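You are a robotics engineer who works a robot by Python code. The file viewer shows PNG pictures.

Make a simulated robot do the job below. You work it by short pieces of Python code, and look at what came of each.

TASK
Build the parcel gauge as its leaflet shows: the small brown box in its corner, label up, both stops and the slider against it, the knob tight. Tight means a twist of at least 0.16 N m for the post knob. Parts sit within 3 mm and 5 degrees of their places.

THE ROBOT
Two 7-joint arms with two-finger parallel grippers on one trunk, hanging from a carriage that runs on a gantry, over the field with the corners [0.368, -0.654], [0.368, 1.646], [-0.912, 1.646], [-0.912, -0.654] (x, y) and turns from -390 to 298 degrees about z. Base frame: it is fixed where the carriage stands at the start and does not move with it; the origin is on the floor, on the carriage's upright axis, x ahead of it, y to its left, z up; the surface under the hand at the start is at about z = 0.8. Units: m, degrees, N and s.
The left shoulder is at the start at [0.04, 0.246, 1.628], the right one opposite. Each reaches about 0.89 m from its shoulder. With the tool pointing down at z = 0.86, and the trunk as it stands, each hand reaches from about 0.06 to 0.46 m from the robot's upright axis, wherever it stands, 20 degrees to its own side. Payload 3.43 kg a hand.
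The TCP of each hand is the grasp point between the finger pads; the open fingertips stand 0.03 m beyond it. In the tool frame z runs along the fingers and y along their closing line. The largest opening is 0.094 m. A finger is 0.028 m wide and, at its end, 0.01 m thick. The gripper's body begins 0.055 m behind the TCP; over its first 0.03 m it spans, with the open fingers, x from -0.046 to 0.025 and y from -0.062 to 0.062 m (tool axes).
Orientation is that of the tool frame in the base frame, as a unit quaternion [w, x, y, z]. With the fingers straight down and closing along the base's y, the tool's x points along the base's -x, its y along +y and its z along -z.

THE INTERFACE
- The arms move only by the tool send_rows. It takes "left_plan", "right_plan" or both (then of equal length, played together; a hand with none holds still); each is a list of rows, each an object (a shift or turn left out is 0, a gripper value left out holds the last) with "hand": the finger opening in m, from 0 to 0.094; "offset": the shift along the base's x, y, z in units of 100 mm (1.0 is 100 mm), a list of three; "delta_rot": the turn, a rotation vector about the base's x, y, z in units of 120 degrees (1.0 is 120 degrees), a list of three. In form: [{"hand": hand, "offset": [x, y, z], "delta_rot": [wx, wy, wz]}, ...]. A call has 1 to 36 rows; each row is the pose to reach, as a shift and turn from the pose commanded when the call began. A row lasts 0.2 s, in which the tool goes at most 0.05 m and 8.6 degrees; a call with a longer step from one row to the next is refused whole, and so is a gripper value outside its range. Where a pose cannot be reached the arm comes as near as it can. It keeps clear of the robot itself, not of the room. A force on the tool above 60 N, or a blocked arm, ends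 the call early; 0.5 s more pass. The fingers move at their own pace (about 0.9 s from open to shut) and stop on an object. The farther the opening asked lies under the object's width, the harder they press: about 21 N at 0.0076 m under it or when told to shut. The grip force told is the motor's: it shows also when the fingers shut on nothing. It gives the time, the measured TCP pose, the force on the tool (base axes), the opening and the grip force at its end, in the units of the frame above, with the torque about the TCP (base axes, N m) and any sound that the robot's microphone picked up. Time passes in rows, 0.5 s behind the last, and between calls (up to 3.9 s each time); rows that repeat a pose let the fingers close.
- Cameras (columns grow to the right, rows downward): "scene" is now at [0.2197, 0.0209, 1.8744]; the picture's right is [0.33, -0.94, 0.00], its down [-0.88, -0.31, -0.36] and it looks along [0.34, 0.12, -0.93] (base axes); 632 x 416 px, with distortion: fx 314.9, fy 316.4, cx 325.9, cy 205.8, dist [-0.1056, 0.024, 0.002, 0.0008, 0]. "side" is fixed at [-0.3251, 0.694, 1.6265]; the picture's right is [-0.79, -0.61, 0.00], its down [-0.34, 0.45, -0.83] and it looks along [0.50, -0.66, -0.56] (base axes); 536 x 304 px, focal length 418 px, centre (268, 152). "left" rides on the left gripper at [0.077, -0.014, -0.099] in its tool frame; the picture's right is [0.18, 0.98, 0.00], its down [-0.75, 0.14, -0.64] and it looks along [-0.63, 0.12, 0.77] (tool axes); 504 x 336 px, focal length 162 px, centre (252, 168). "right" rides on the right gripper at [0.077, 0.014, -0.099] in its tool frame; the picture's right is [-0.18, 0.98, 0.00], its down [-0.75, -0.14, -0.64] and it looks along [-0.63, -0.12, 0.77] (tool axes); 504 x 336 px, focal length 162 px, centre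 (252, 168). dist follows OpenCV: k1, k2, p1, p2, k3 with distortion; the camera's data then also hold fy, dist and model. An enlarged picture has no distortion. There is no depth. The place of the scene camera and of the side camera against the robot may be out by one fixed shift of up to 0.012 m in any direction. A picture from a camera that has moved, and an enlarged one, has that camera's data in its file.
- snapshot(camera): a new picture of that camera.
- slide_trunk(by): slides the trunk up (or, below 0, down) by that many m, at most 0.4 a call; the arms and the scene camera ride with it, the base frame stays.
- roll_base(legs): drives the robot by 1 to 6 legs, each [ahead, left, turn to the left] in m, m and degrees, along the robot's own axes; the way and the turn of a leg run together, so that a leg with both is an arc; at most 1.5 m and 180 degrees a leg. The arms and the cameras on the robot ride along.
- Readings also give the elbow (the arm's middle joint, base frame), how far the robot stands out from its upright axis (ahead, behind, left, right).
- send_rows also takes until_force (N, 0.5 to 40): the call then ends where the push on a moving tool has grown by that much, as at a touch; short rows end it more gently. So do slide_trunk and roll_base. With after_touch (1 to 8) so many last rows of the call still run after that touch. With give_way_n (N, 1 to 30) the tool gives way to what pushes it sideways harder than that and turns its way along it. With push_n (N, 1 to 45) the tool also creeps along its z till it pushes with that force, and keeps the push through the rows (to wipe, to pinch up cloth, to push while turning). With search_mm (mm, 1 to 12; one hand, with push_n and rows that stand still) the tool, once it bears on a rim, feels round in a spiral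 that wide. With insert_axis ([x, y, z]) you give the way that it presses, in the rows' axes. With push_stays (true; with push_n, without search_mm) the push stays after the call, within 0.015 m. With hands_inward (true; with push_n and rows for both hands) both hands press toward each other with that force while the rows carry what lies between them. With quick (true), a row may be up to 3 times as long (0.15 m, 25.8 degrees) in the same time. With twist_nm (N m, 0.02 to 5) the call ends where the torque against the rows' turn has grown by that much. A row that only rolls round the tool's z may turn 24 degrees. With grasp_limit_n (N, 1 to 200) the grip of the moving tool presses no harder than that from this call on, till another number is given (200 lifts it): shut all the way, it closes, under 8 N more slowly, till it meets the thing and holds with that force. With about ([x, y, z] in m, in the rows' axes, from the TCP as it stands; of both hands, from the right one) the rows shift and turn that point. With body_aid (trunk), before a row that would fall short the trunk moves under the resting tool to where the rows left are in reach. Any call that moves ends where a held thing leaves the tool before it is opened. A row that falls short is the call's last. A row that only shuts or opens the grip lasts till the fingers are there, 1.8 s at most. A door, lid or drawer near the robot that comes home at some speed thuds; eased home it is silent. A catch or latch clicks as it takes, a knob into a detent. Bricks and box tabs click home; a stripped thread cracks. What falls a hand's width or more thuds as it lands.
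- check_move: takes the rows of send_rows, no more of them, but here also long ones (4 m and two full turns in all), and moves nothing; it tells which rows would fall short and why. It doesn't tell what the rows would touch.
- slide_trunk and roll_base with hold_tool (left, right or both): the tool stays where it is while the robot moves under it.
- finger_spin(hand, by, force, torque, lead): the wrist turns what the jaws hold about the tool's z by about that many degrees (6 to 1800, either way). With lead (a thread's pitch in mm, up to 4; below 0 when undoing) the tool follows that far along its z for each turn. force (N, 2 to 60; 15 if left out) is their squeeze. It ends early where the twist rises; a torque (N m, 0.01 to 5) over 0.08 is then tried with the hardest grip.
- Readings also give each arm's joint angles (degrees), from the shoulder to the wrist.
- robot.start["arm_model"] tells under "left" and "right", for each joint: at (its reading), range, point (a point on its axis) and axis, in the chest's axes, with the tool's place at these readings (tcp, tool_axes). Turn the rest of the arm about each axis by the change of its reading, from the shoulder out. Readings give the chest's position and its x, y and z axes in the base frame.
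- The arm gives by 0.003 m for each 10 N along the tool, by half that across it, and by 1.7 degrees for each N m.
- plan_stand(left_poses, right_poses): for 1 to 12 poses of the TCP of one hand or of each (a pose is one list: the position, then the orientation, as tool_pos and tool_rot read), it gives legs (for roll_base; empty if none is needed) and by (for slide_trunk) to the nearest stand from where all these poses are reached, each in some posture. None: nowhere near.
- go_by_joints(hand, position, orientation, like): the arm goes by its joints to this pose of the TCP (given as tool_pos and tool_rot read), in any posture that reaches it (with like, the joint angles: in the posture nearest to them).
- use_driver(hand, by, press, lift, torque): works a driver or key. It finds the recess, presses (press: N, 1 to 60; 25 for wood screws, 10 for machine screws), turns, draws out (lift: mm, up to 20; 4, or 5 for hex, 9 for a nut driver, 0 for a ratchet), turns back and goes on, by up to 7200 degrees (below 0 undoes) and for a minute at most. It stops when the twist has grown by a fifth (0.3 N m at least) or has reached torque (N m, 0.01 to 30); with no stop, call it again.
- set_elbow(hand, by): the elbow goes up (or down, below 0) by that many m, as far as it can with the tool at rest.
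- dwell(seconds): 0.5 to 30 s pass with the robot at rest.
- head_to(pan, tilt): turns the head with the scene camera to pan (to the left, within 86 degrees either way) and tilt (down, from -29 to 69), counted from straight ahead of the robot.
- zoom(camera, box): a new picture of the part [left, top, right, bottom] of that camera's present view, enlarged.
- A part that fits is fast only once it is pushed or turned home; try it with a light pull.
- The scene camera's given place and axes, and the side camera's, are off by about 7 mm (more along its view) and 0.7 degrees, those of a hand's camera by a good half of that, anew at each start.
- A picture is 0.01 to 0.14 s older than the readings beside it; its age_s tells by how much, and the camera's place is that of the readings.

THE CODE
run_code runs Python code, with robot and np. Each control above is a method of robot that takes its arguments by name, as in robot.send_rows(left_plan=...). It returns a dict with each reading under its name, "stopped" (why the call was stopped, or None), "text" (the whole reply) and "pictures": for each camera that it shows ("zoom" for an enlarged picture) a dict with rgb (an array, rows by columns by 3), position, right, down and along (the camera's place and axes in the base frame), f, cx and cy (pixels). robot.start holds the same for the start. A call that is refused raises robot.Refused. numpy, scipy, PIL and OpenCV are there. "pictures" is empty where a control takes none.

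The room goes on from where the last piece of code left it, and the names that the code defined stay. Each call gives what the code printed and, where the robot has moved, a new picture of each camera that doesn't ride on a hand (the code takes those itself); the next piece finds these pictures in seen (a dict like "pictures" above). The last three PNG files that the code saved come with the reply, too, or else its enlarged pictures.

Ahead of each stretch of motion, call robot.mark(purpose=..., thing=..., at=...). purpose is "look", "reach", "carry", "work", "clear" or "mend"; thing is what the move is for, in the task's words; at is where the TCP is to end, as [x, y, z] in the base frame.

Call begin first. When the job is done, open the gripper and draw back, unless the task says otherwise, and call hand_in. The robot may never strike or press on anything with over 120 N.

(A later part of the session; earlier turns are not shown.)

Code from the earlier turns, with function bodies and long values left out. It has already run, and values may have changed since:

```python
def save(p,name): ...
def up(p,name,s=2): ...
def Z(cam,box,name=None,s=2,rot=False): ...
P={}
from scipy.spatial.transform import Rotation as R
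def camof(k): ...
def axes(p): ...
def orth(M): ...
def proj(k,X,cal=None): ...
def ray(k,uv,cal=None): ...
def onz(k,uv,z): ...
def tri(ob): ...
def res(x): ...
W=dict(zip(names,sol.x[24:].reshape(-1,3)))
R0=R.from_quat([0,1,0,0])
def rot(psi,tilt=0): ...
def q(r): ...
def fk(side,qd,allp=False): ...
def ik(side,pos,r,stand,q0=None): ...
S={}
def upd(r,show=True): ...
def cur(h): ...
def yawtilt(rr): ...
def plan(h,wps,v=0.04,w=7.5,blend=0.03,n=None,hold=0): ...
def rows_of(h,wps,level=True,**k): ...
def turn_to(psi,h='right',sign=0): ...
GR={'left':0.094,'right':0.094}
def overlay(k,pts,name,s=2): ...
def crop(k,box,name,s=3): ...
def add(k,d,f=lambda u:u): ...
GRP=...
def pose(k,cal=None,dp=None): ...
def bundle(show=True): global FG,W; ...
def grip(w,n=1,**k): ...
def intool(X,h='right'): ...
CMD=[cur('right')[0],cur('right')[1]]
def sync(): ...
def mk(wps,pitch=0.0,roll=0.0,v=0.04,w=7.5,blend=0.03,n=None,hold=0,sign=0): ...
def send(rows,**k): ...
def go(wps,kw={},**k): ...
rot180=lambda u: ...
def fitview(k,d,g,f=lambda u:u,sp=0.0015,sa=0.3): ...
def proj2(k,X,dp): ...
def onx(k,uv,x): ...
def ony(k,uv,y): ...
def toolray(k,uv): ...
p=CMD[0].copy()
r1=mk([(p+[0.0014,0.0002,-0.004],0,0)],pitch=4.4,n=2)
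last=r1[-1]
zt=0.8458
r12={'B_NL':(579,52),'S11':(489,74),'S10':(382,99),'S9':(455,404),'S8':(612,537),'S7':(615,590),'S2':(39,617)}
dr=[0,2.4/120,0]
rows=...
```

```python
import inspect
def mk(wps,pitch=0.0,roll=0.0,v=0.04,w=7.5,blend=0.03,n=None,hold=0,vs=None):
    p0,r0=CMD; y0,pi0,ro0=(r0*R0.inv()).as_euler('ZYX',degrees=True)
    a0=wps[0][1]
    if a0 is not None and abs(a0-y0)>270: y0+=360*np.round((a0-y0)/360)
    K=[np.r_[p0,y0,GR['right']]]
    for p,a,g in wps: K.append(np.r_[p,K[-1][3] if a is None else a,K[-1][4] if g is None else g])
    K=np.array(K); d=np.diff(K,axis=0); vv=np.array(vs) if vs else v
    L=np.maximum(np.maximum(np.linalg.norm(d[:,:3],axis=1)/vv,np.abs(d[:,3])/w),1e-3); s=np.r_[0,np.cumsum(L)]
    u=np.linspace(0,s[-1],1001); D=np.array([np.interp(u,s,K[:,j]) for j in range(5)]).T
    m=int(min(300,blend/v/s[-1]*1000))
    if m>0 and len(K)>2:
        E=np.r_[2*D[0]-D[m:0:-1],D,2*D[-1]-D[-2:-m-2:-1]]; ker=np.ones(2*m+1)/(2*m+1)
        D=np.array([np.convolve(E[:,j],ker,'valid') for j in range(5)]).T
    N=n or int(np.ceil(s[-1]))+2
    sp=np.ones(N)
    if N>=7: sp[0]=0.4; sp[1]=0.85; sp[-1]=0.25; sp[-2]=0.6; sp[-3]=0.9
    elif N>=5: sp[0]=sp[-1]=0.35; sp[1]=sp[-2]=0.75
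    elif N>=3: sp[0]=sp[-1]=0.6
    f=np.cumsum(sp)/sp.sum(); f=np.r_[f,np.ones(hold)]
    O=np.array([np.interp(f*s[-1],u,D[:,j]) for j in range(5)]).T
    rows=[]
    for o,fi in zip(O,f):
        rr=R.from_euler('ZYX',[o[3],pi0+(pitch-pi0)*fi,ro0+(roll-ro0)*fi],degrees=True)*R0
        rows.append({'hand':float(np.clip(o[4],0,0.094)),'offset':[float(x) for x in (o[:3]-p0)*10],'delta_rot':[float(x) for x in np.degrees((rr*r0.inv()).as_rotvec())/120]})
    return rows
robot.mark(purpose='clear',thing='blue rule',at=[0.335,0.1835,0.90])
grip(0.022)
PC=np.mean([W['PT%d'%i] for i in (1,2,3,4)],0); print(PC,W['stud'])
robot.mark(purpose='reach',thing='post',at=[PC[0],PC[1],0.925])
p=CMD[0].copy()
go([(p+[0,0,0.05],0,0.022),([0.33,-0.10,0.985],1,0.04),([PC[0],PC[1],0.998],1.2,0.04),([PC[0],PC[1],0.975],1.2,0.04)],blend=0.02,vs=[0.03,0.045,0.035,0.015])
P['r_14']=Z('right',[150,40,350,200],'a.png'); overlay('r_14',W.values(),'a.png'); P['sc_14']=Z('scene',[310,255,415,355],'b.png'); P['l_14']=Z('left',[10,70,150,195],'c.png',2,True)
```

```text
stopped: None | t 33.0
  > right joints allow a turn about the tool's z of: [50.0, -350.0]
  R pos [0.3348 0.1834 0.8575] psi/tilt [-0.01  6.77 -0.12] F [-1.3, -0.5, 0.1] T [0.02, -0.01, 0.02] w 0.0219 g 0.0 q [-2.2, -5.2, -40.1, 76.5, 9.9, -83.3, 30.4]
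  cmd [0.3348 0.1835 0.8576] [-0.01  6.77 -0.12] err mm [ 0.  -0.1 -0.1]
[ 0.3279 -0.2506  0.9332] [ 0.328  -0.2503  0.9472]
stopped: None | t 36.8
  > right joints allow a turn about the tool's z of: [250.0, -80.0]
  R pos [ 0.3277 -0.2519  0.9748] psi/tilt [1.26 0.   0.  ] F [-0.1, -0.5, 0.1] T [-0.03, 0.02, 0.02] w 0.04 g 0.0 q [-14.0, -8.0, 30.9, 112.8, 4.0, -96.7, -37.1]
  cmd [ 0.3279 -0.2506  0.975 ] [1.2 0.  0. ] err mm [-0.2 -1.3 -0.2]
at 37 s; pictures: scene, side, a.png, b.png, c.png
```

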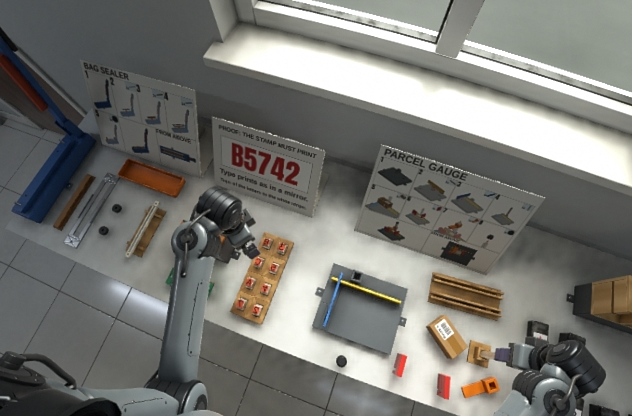

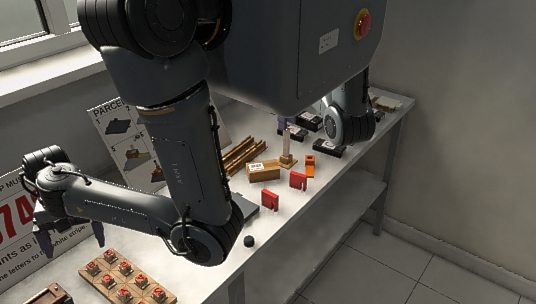

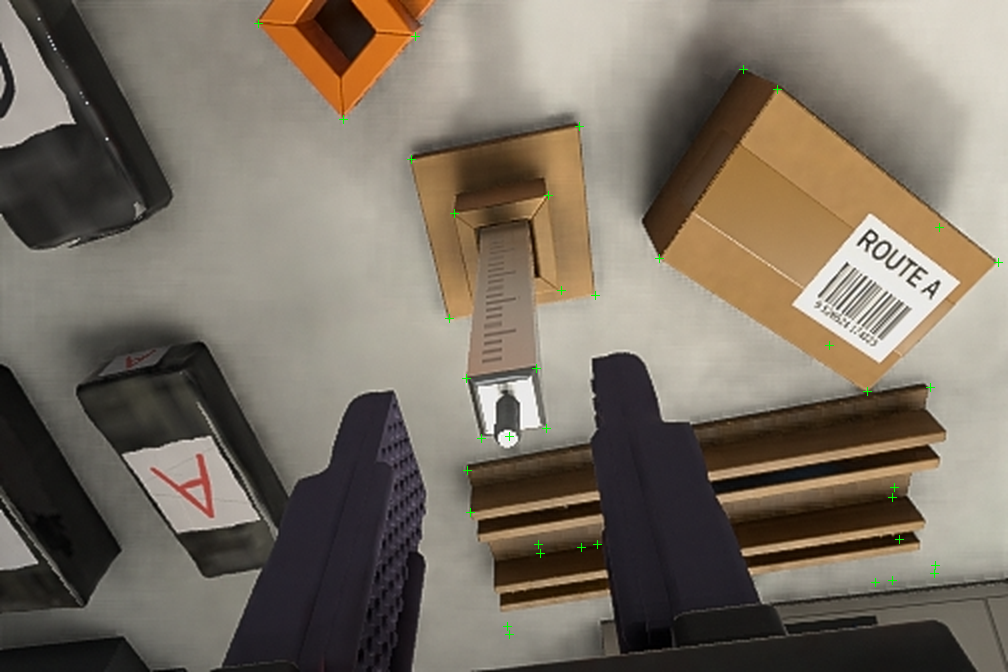

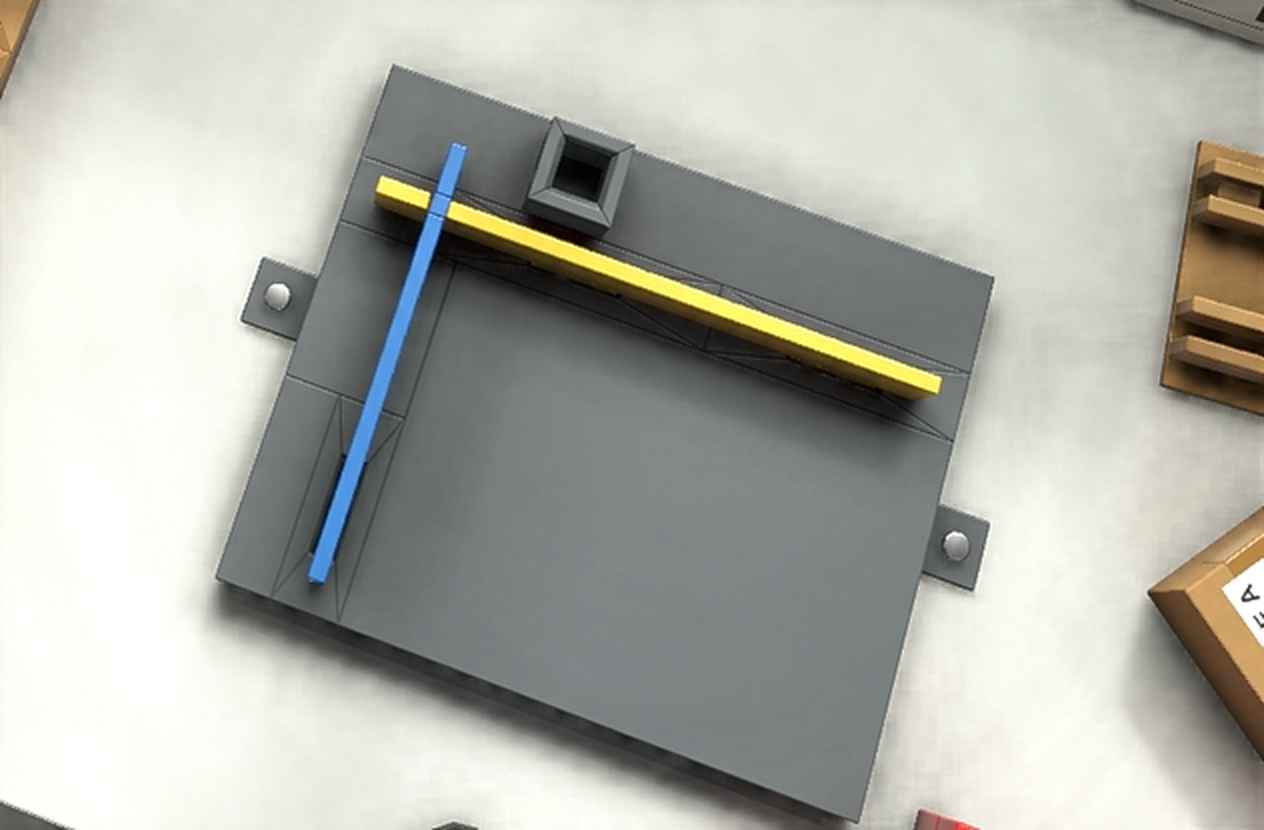

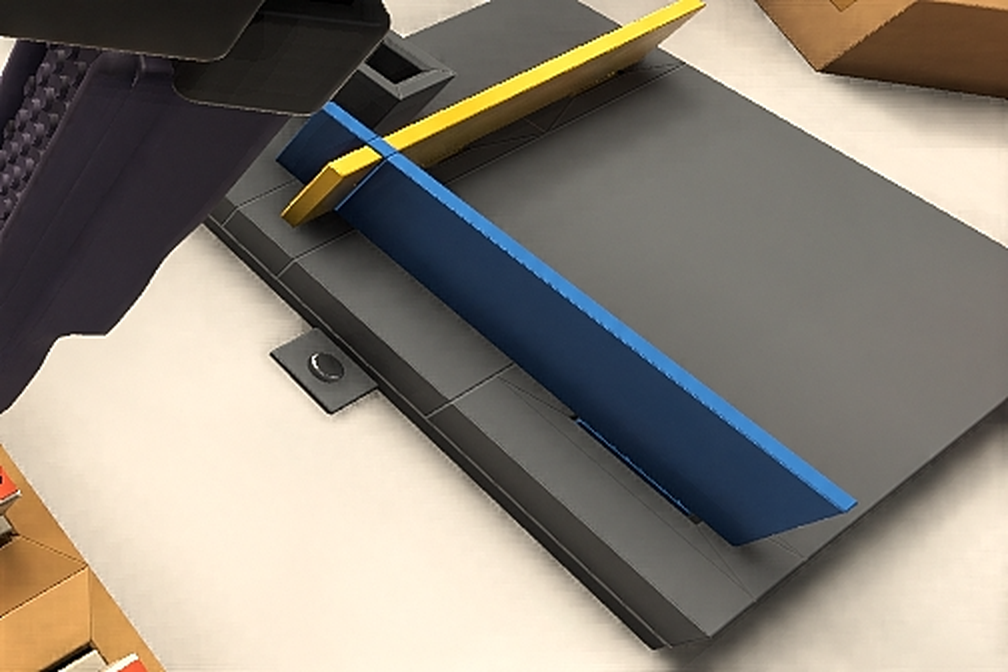

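```python
P['r_14b']=Z('right',[190,0,400,90],'d.png')
go([([PC[0],PC[1]+0.0005,0.925],1.2,0.028)],v=0.02)
grip(0.0)
P['r_15']=Z('right',[180,70,330,170],'a.png')
KC=np.mean([W['K%d'%i] for i in (1,2,3,4)],0); print(KC)
if 0.012<S['right_grip_width']<0.018:
    robot.mark(purpose='carry',thing='post',at=[KC[0],KC[1],0.939])
    p=CMD[0].copy()
    go([(p+[0,0,0.05],1.2,0),(p+[0.01,0.04,0.078],1,0),([KC[0]-0.005,KC[1]-0.03,1.003],0,0),([KC[0],KC[1],0.995],0,0),([KC[0],KC[1],0.977],0,0)],blend=0.015,vs=[0.025,0.035,0.045,0.02,0.012],hold=1)
    P['r_16']=Z('right',[180,70,330,170],'b.png'); P['l_16']=Z('left',[70,155,140,205],'c.png',2,True)
```

```text
stopped: None | t 38.6
  > right joints allow a turn about the tool's z of: [270.0, -210.0]
  R pos [ 0.3276 -0.2491  0.9257] psi/tilt [ 1.37 -0.46  0.11] F [0.4, 0.4, 0.2] T [0.02, 0.01, 0.0] w 0.0324 g 0.1 q [-13.3, -9.1, 32.0, 105.0, 3.5, -88.7, -38.0]
  cmd [ 0.3279 -0.2501  0.925 ] [1.2 0.  0. ] err mm [-0.3  1.   0.7]
stopped: None | t 39.2
  > right joints allow a turn about the tool's z of: [270.0, -210.0]
  R pos [ 0.3275 -0.2492  0.9257] psi/tilt [ 1.37 -0.46  0.11] F [0.3, 0.1, -1.0] T [0.0, -0.01, 0.02] w 0.0159 g 21.0 q [-13.3, -9.1, 32.1, 105.0, 3.4, -88.7, -38.0]
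  cmd [ 0.3279 -0.2501  0.925 ] [1.2 0.  0. ] err mm [-0.4  0.9  0.7]
[0.4144 0.1406 0.8438]
stopped: None | t 42.7
  > right joints allow a turn about the tool's z of: [190.0, -160.0]
  R pos [0.4135 0.1407 0.9766] psi/tilt [ 0.   -0.23  0.  ] F [-1.0, 0.4, -1.2] T [-0.01, 0.05, -0.02] w 0.0158 g 21.0 q [2.1, -0.2, -36.5, 95.8, 7.0, -97.5, 29.3]
  cmd [0.4144 0.1406 0.977 ] [-0.  0.  0.] err mm [-0.9  0.1 -0.4]
at 43 s; pictures: scene, side, a.png, b.png, c.png
```

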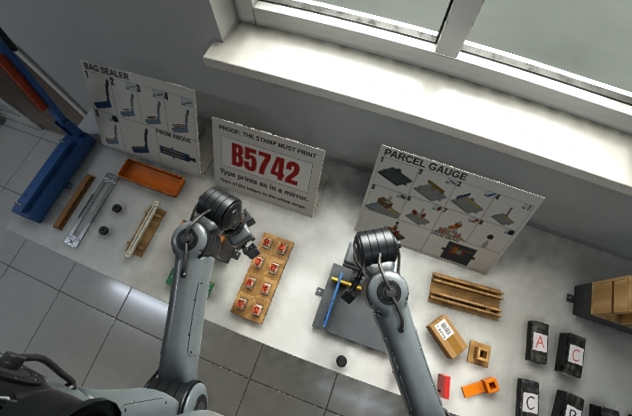

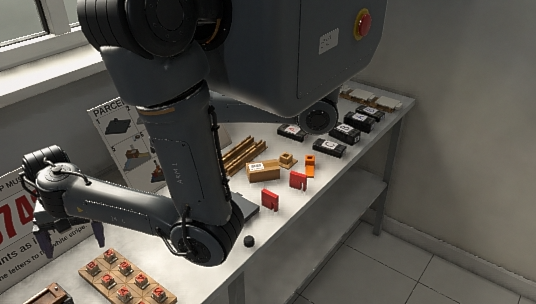

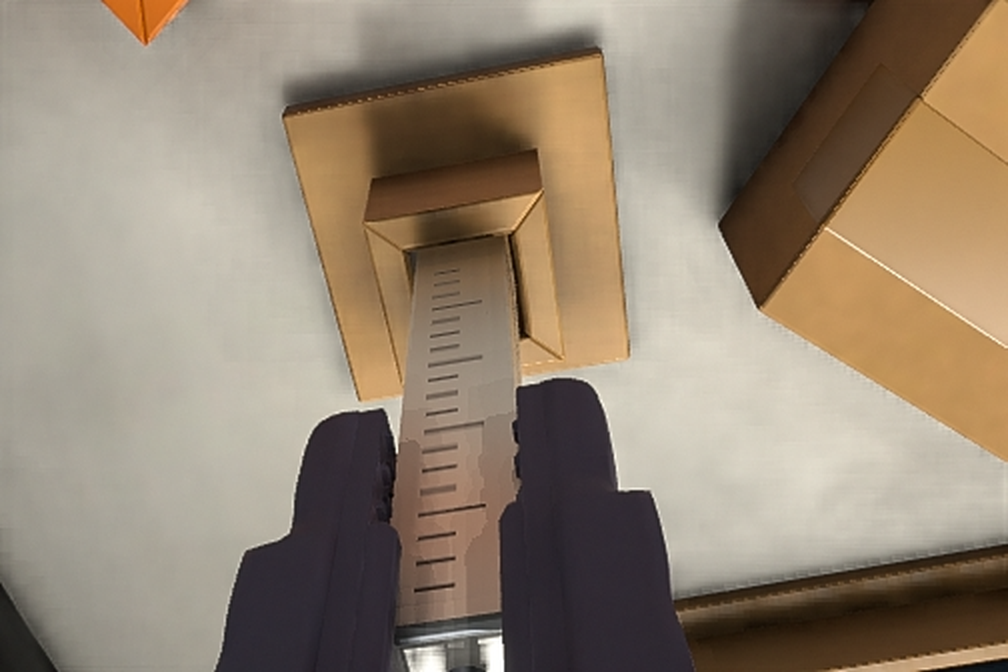

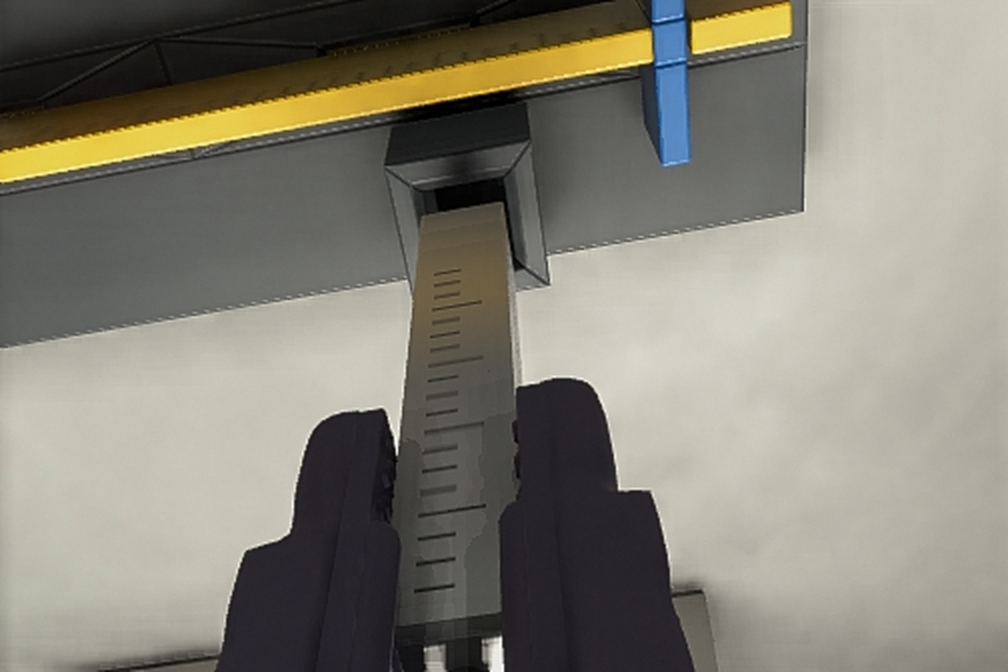

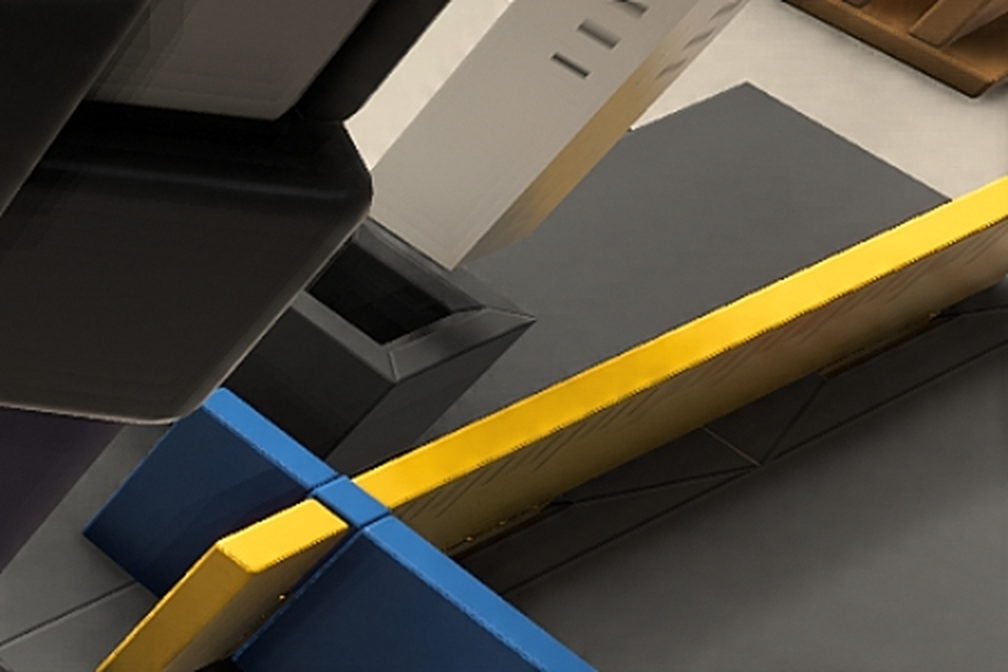

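```python
GRP['l_16']='5'
fitview('r_16',{'K4':(385,166),'K3':(531,140),'K2':(549,285),'B_FL':(803,210),'S7':(804,43),'S4':(156,41),'S5':(690,63)}|{},'16') if False else None
fitview('r_16',{'K4':(385,166),'K3':(531,140),'K2':(549,285),'B_FL':(803,210),'S7':(804,43)},'16')
for n,u in {'K3':(393,381),'K4':(536,319),'B_FR':(746,82)}.items(): print(n,np.round(rot180(proj('l_16',W[n])),1),u)
a=tri({'r_16':(502,201),'l_16':rot180((452,269))}); b=tri({'r_16':(421,216),'l_16':rot180((527,238))}); print(a,b,KC)
print(onz('r_16',(502,201),0.853),onz('r_16',(421,216),0.853))
print('hole inner',[onz('r_16',u,0.8425) for u in [(419,192),(504,176)]])
```

```text
r_16 shift mm [ 0.4  0.3 -0.3] turn [ 0.08 -0.09 -0.06] res [0.4 1.1 0.8 0.3 0.8]
K3 [395.1 385. ] (393, 381)
K4 [534.9 321.3] (536, 319)
B_FR [748.6  83.9] (746, 82)
[0.4059 0.1484 0.8577] [0.406  0.1324 0.8573] [0.4144 0.1406 0.8438]
[0.4073 0.1483 0.853 ] [0.4074 0.132  0.853 ]
hole inner [array([0.406 , 0.1315, 0.8425]), array([0.4059, 0.1491, 0.8425])]
at 43 s; pictures: none, as the robot has not moved
```

```python
rows=[{'hand':0,'offset':[0,0,-z*10]} for z in np.arange(0.005,0.0601,0.005)]
send(rows,until_force=10)
P['r_17']=Z('right',[180,70,330,170],'b.png'); P['l_17']=Z('left',[70,155,140,205],'c.png',2,True)
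```

```text
stopped: stopped in row 10 (right hand): the force on the tool changed by as much as was asked; the commanded pose now lies on the row's line, as far along as the tool got | t 45.3
  > right joints allow a turn about the tool's z of: [140.0, -280.0]
  > stopped in row 10 (right hand): the force on the tool changed by as much as was asked; the commanded pose now lies on the row's line, as far along as the tool got
  R pos [0.4145 0.1408 0.9378] psi/tilt [ 0.11 -0.23 -0.  ] F [-0.9, -0.5, -1.2] T [-0.05, 0.03, 0.02] w 0.0158 g 21.4 q [1.9, -0.9, -35.9, 89.2, 6.9, -91.1, 28.8]
  cmd [0.4145 0.1408 0.9378] [ 0.11 -0.23 -0.  ] err mm [0. 0. 0.]
at 45 s; pictures: scene, side, b.png, c.png
```

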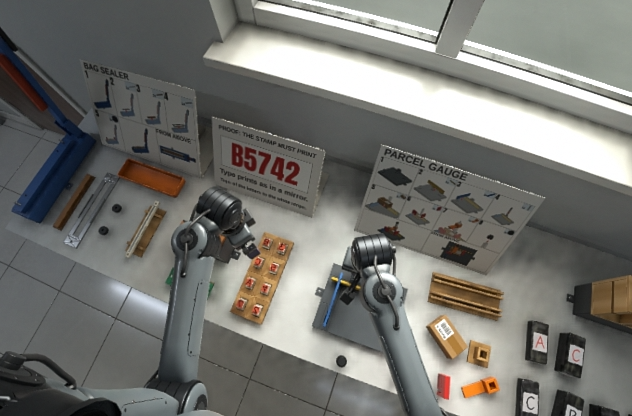

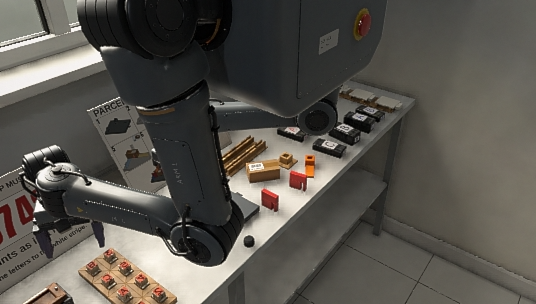

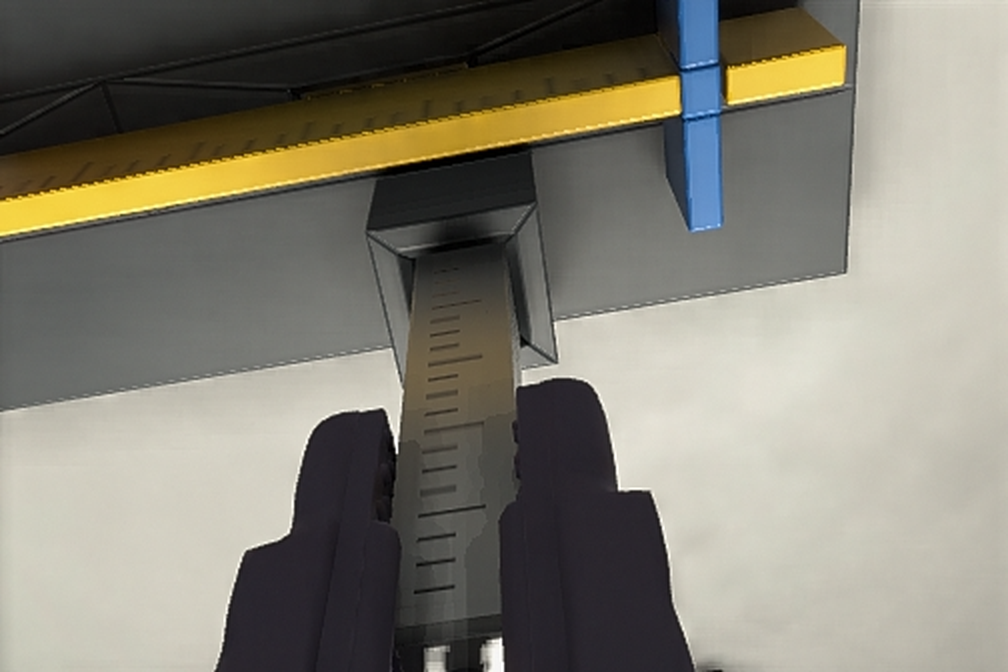

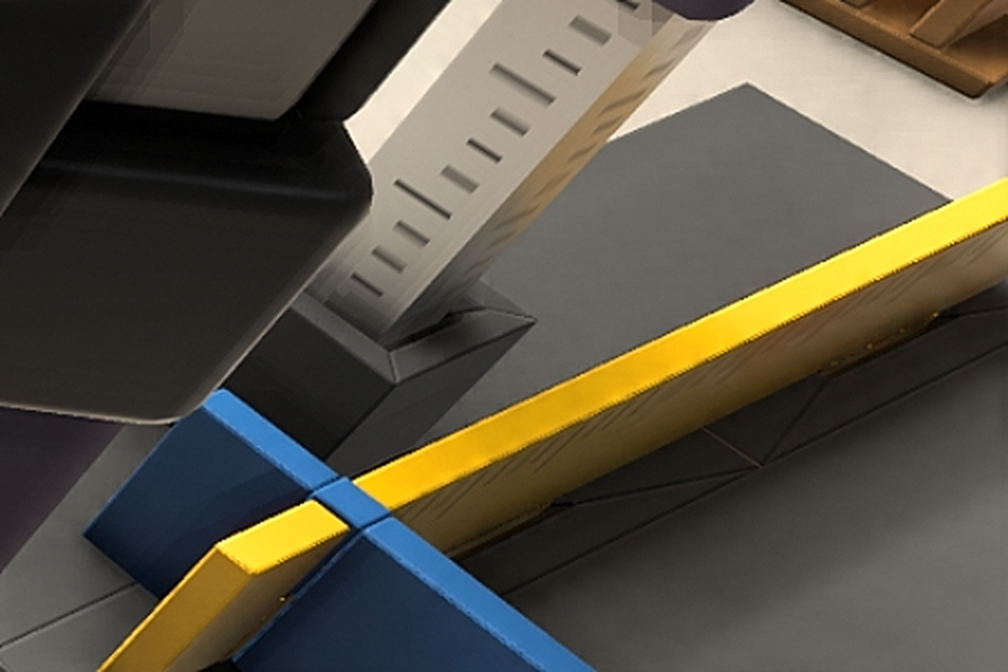

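```python
add('r_14',{'Bx4':(777,88),'Bx1':(999,262),'Bx2':(867,391),'Bx3':(659,259)}); GRP['r_14']='14'; GRP['r_14b']='14'
B=np.array([W['Bx%d'%i] for i in (1,2,3,4)]); BC=B.mean(0); eb=(B[0]+B[1]-B[2]-B[3])/2; print(BC,np.linalg.norm(eb),np.linalg.norm((B[1]+B[2]-B[0]-B[3])/2)); eb/=np.linalg.norm(eb); ab=np.degrees(np.arctan2(eb[1],eb[0])); print(ab)
G=BC+eb*0.028
robot.mark(purpose='clear',thing='post',at=[0.38,0.14,0.985])
grip(0.036)
robot.mark(purpose='reach',thing='small brown box',at=[G[0],G[1],0.860])
p=CMD[0].copy()
go([(p+[-0.012,0,0.035],0,0.036),(p+[-0.04,-0.01,0.055],0,0.04),([G[0],G[1]+0.04,0.94],ab-5,0.08),([G[0],G[1],0.905],ab,0.08),([G[0],G[1],0.885],ab,0.08)],blend=0.015,vs=[0.025,0.03,0.045,0.03,0.015])
P['r_18']=Z('right',[120,0,400,210],'a.png'); overlay('r_18',W.values(),'a.png'); P['sc_18']=Z('scene',[310,245,400,325],'b.png'); P['sd_18']=Z('side',[215,95,325,215],'c.png')
```

```text
[ 0.3424 -0.1444  0.839 ] 0.0994583982718173 0.05524449068453996
51.86863577253033
stopped: None | t 46.0
  > right joints allow a turn about the tool's z of: [140.0, -280.0]
  R pos [0.4145 0.1407 0.9378] psi/tilt [ 0.11 -0.23 -0.  ] F [0.6, -0.7, -0.4] T [0.0, 0.04, -0.02] w 0.0356 g 0.0 q [1.9, -0.9, -35.9, 89.2, 6.9, -91.1, 28.8]
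  cmd [0.4145 0.1408 0.9378] [ 0.11 -0.23 -0.  ] err mm [ 0.  -0.1  0. ]
stopped: None | t 49.6
  > right joints allow a turn about the tool's z of: [150.0, -230.0]
  R pos [ 0.3591 -0.1222  0.8845] psi/tilt [51.85  0.1   0.05] F [0.2, 0.7, 0.6] T [-0.01, 0.0, 0.0] w 0.0797 g 0.0 q [-16.8, 0.2, 9.2, 98.8, -20.8, -81.8, -40.0]
  cmd [ 0.3597 -0.1224  0.885 ] [51.87  0.    0.  ] err mm [-0.6  0.2 -0.5]
at 50 s; pictures: scene, side, a.png, b.png, c.png
```

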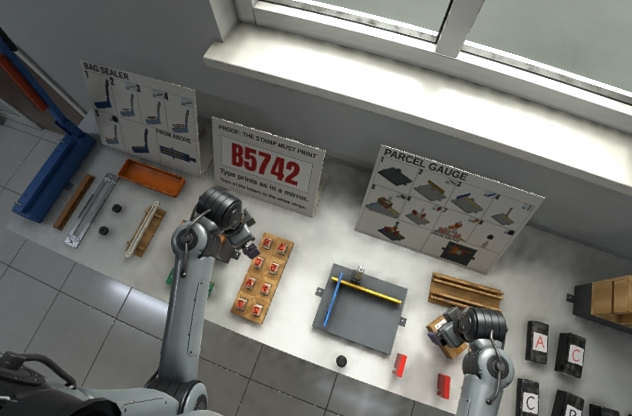

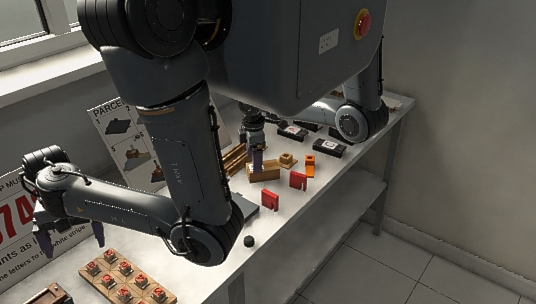

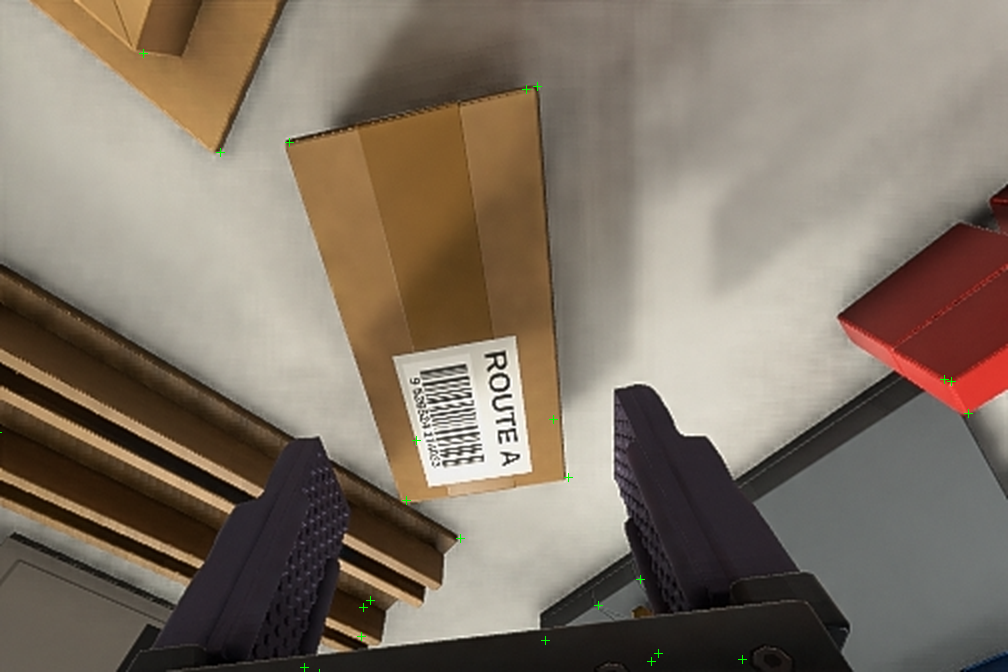

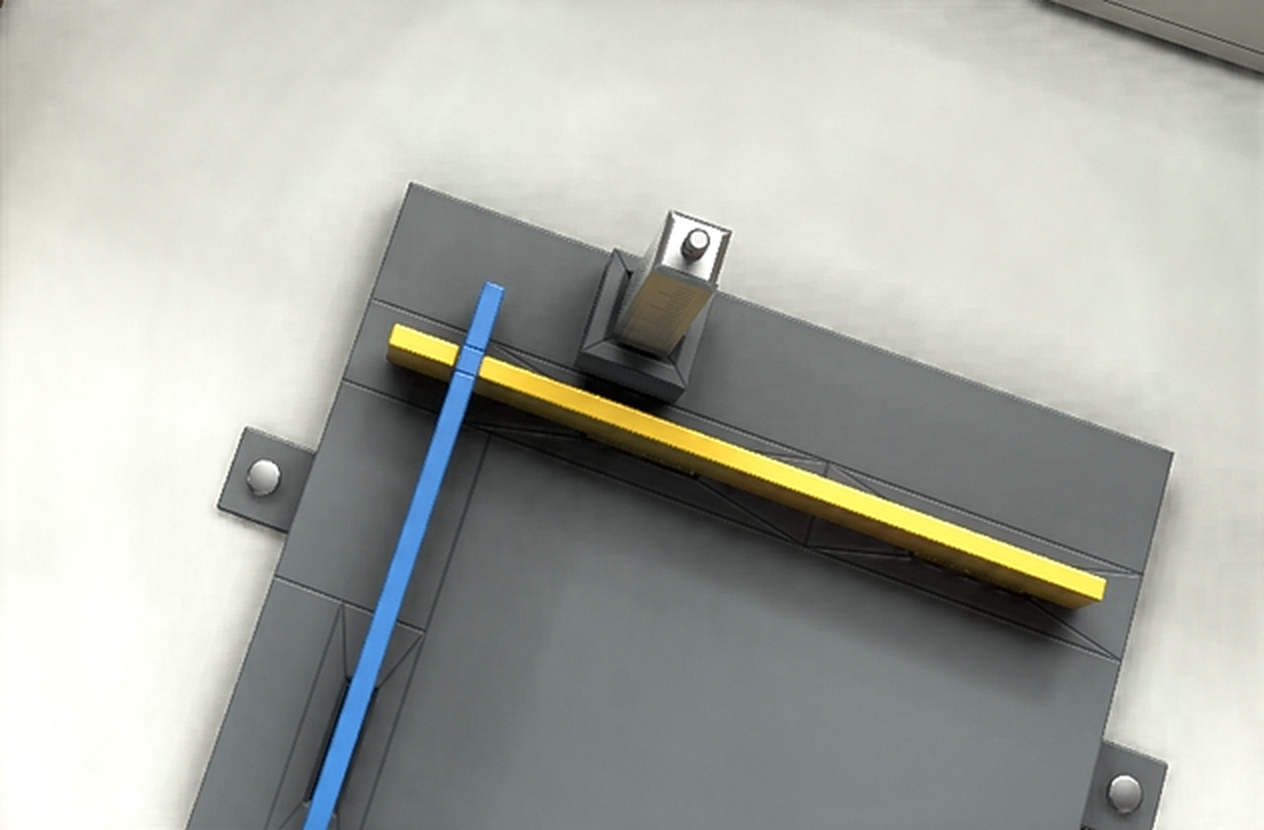

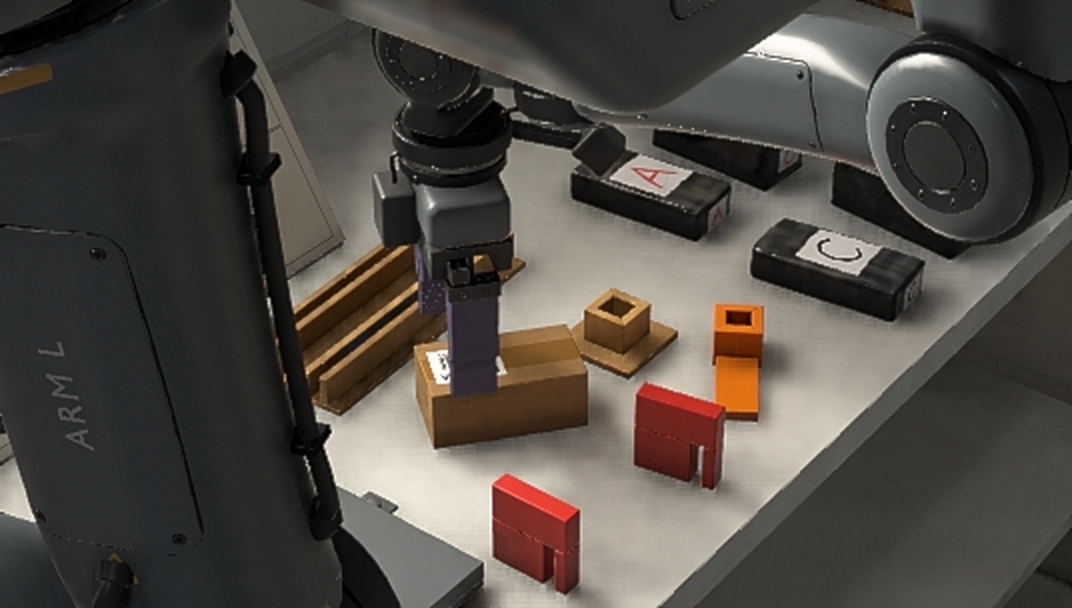

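```python
print('post top',np.mean([onz('sc_18',u,0.9455) for u in [(671,211),(733,231),(716,289),(655,268)]],0),onz('sc_18',(697,241),0.9595))
go([([G[0],G[1],0.860],ab,0.066)],v=0.015)
grip(0.0)
P['r_19']=Z('right',[120,0,400,210],'a.png')
print([CMD[1].inv().apply(b-CMD[0]) for b in B])
if 0.05<S['right_grip_width']<0.058:
    TB=np.array([0.3840-0.0275,0.181-0.078,0.878])
    robot.mark(purpose='carry',thing='small brown box',at=list(TB))
    p=CMD[0].copy(); Hh=TB+[-0.005,-0.005,0]
    go([(p+[0,0,0.035],ab,0),(p+[0,0.03,0.068],ab-20,0),([Hh[0],Hh[1]-0.012,0.928],-88,0),([Hh[0],Hh[1],0.912],-90,0),([Hh[0],Hh[1],0.884],-90,0)],blend=0.015,vs=[0.025,0.035,0.04,0.012,0.012],hold=1)
    P['r_20']=Z('right',[120,0,400,210],'b.png'); P['l_20']=Z('left',[10,90,150,205],'c.png',2,True)
```

```text
post top [0.4155 0.1406 0.9455] [0.4148 0.1412 0.9595]
stopped: None | t 50.9
  > right joints allow a turn about the tool's z of: [120.0, -230.0]
  R pos [ 0.3598 -0.1225  0.8597] psi/tilt [51.7   0.1   0.05] F [-1.2, 0.3, -0.2] T [-0.02, -0.04, -0.01] w 0.0665 g 0.0 q [-15.7, 2.1, 7.3, 93.8, -19.5, -77.9, -39.2]
  cmd [ 0.3597 -0.1224  0.86  ] [51.87  0.    0.  ] err mm [ 0.1 -0.1 -0.3]
stopped: None | t 52.1
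  > right joints allow a turn about the tool's z of: [120.0, -230.0]
  R pos [ 0.3601 -0.1225  0.8596] psi/tilt [51.7   0.1   0.05] F [0.3, 0.7, -0.4] T [0.0, 0.0, -0.01] w 0.0548 g 21.2 q [-15.7, 2.1, 7.3, 93.7, -19.4, -77.9, -39.2]
  cmd [ 0.3597 -0.1224  0.86  ] [51.87  0.    0.  ] err mm [ 0.4 -0.1 -0.4]
[array([-0.0219,  0.0277,  0.0209]), array([-0.0216, -0.0277,  0.0211]), array([ 0.0778, -0.0275,  0.0212]), array([0.0777, 0.0275, 0.021 ])]
stopped: None | t 58.0
  > right joints allow a turn about the tool's z of: [30.0, -360.0]
  R pos [0.351  0.0976 0.8816] psi/tilt [-90.16  -0.16  -0.16] F [0.5, -0.4, -1.0] T [-0.05, -0.03, 0.01] w 0.0548 g 20.6 q [-8.5, -3.2, -35.7, 88.4, 49.6, -80.0, 76.1]
  cmd [0.3515 0.098  0.884 ] [-90.   0.   0.] err mm [-0.5 -0.4 -2.4]
at 58 s; pictures: scene, side, a.png, b.png, c.png
```

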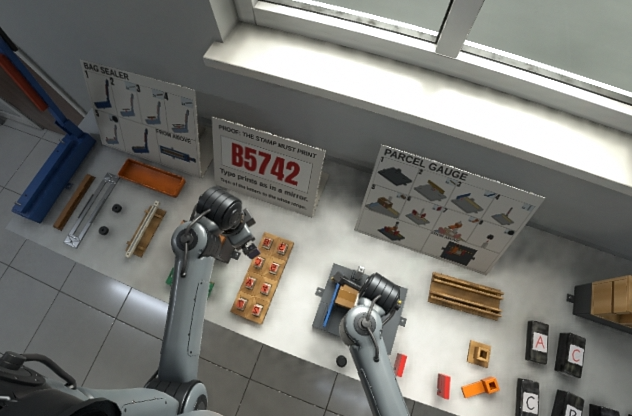

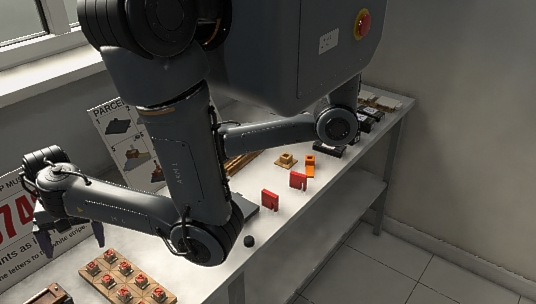

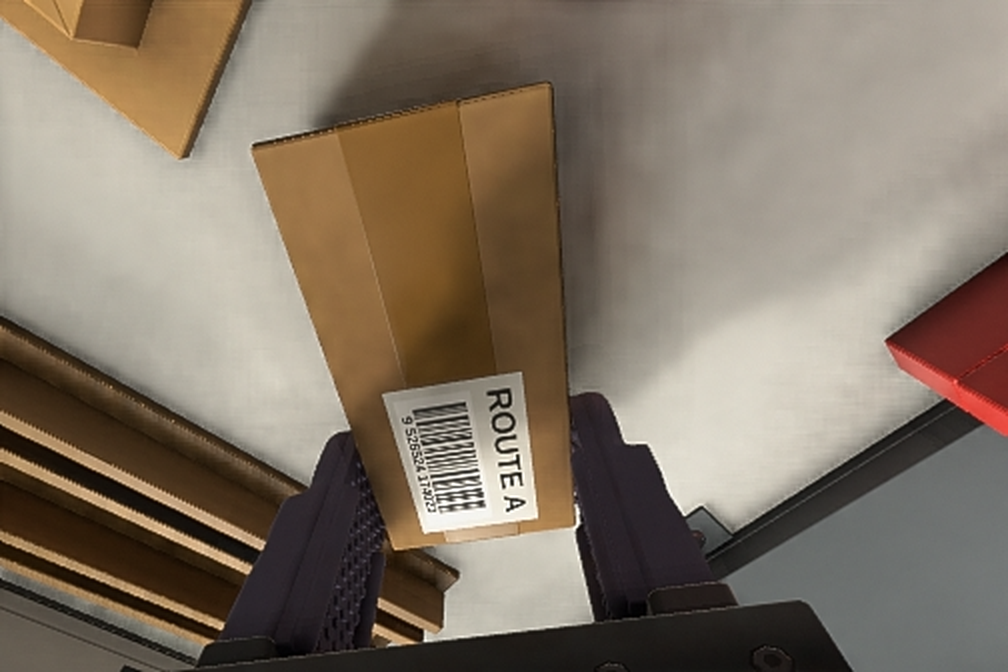

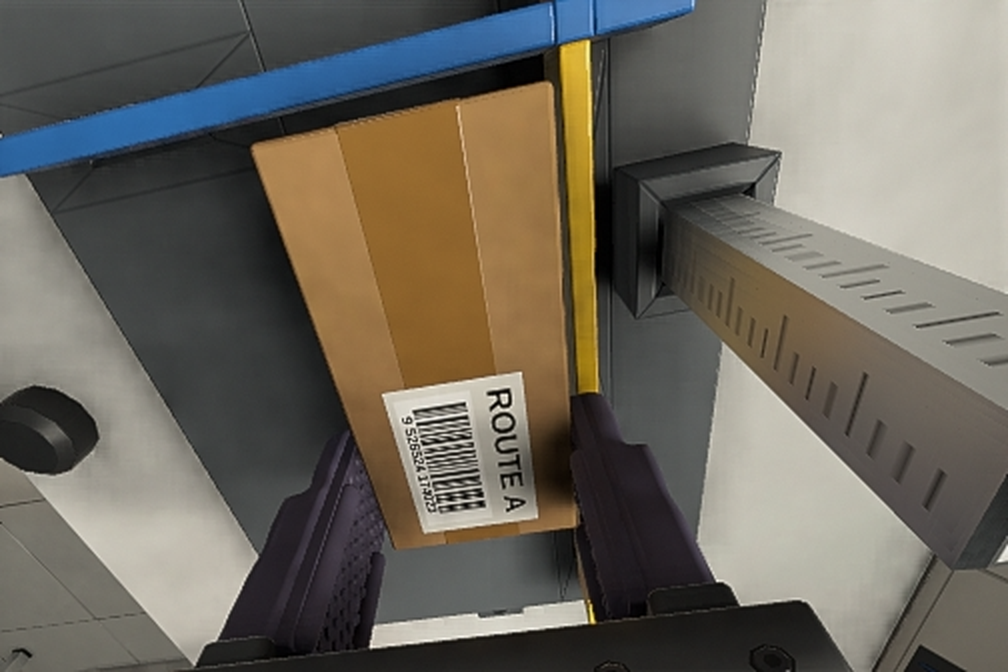

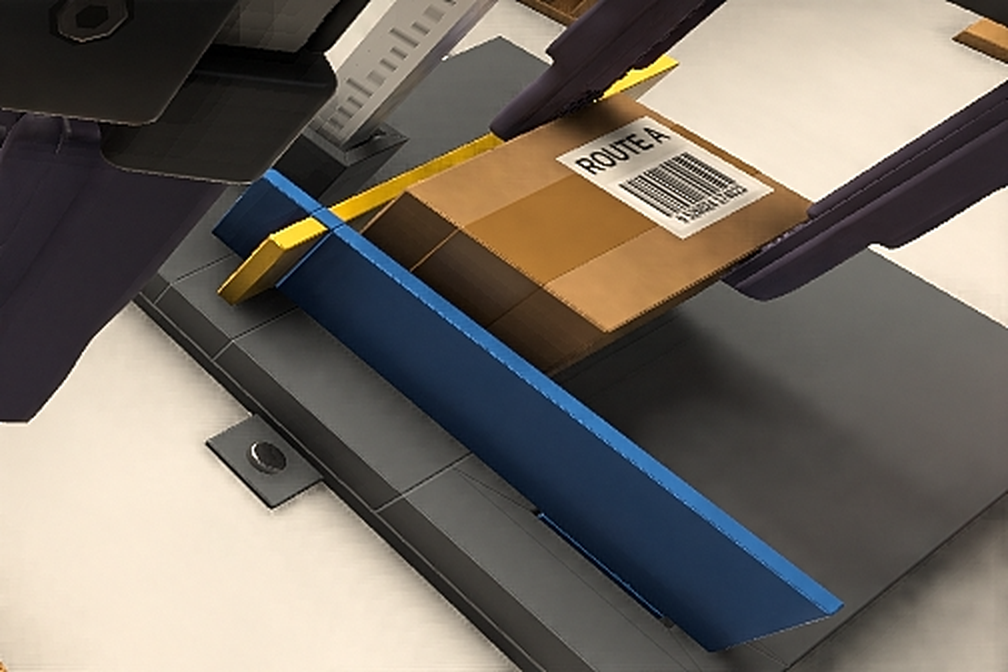

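```python
GRP['l_20']='5'
fitview('r_20',{'K3':(639,180),'K2':(782,153),'K4':(637,318),'S10':(57,210),'S9':(288,163)} and {'K3':(639,180),'K2':(782,153),'K4':(637,318),'S10':(57,210),'FYN2f':(589,39),'FYN2n':(559,45)},'20')
a=tri({'r_20':(553,82),'l_20':rot180((408,192))}); b=tri({'r_20':(251,145),'l_20':rot180((607,333))}); print(a,b)
print('blue inner edge',[onz('r_20',u,0.8458) for u in [(552,44),(20,176)]],'yellow inner',[onz('r_20',u,0.8458) for u in [(559,45),(578,390)]])
```

```text
r_20 shift mm [ 1.4 -0.3 -0.1] turn [0.03 0.42 0.15] res [0.2 2.  1.4 1.6 1.1 2.6]
[0.3796 0.1748 0.862 ] [0.325  0.1757 0.8628]
blue inner edge [array([0.3822, 0.1804, 0.8458]), array([0.2667, 0.1793, 0.8458])] yellow inner [array([0.3835, 0.18  , 0.8458]), array([0.3837, 0.1095, 0.8458])]
at 58 s; pictures: none, as the robot has not moved
```

```python
rows=[{'hand':0,'offset':list(np.array(o)/100)} for o in [(2,2.5,-1),(4,4.8,-2.2),(4.7,5.6,-3.2),(4.7,5.6,-6),(4.7,5.6,-9),(4.7,5.6,-11)]]
send(rows,until_force=5)
P['r_21']=Z('right',[160,0,340,130],'b.png'); P['l_21']=Z('left',[40,120,130,190],'c.png',2,True)
```

```text
stopped: stopped in row 6 (right hand): the force on the tool changed by as much as was asked; the commanded pose now lies on the row's line, as far along as the tool got | t 59.6
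  > right joints allow a turn about the tool's z of: [20.0, -360.0]
  > stopped in row 6 (right hand): the force on the tool changed by as much as was asked; the commanded pose now lies on the row's line, as far along as the tool got
  R pos [0.3555 0.103  0.8785] psi/tilt [-89.84  -0.16  -0.16] F [-1.3, -0.2, 0.3] T [-0.05, -0.02, 0.08] w 0.0548 g 21.1 q [-7.9, -4.7, -34.7, 86.3, 48.5, -78.8, 76.1]
  cmd [0.3555 0.103  0.8785] [-89.84  -0.16  -0.16] err mm [0. 0. 0.]
at 60 s; pictures: scene, side, b.png, c.png
```

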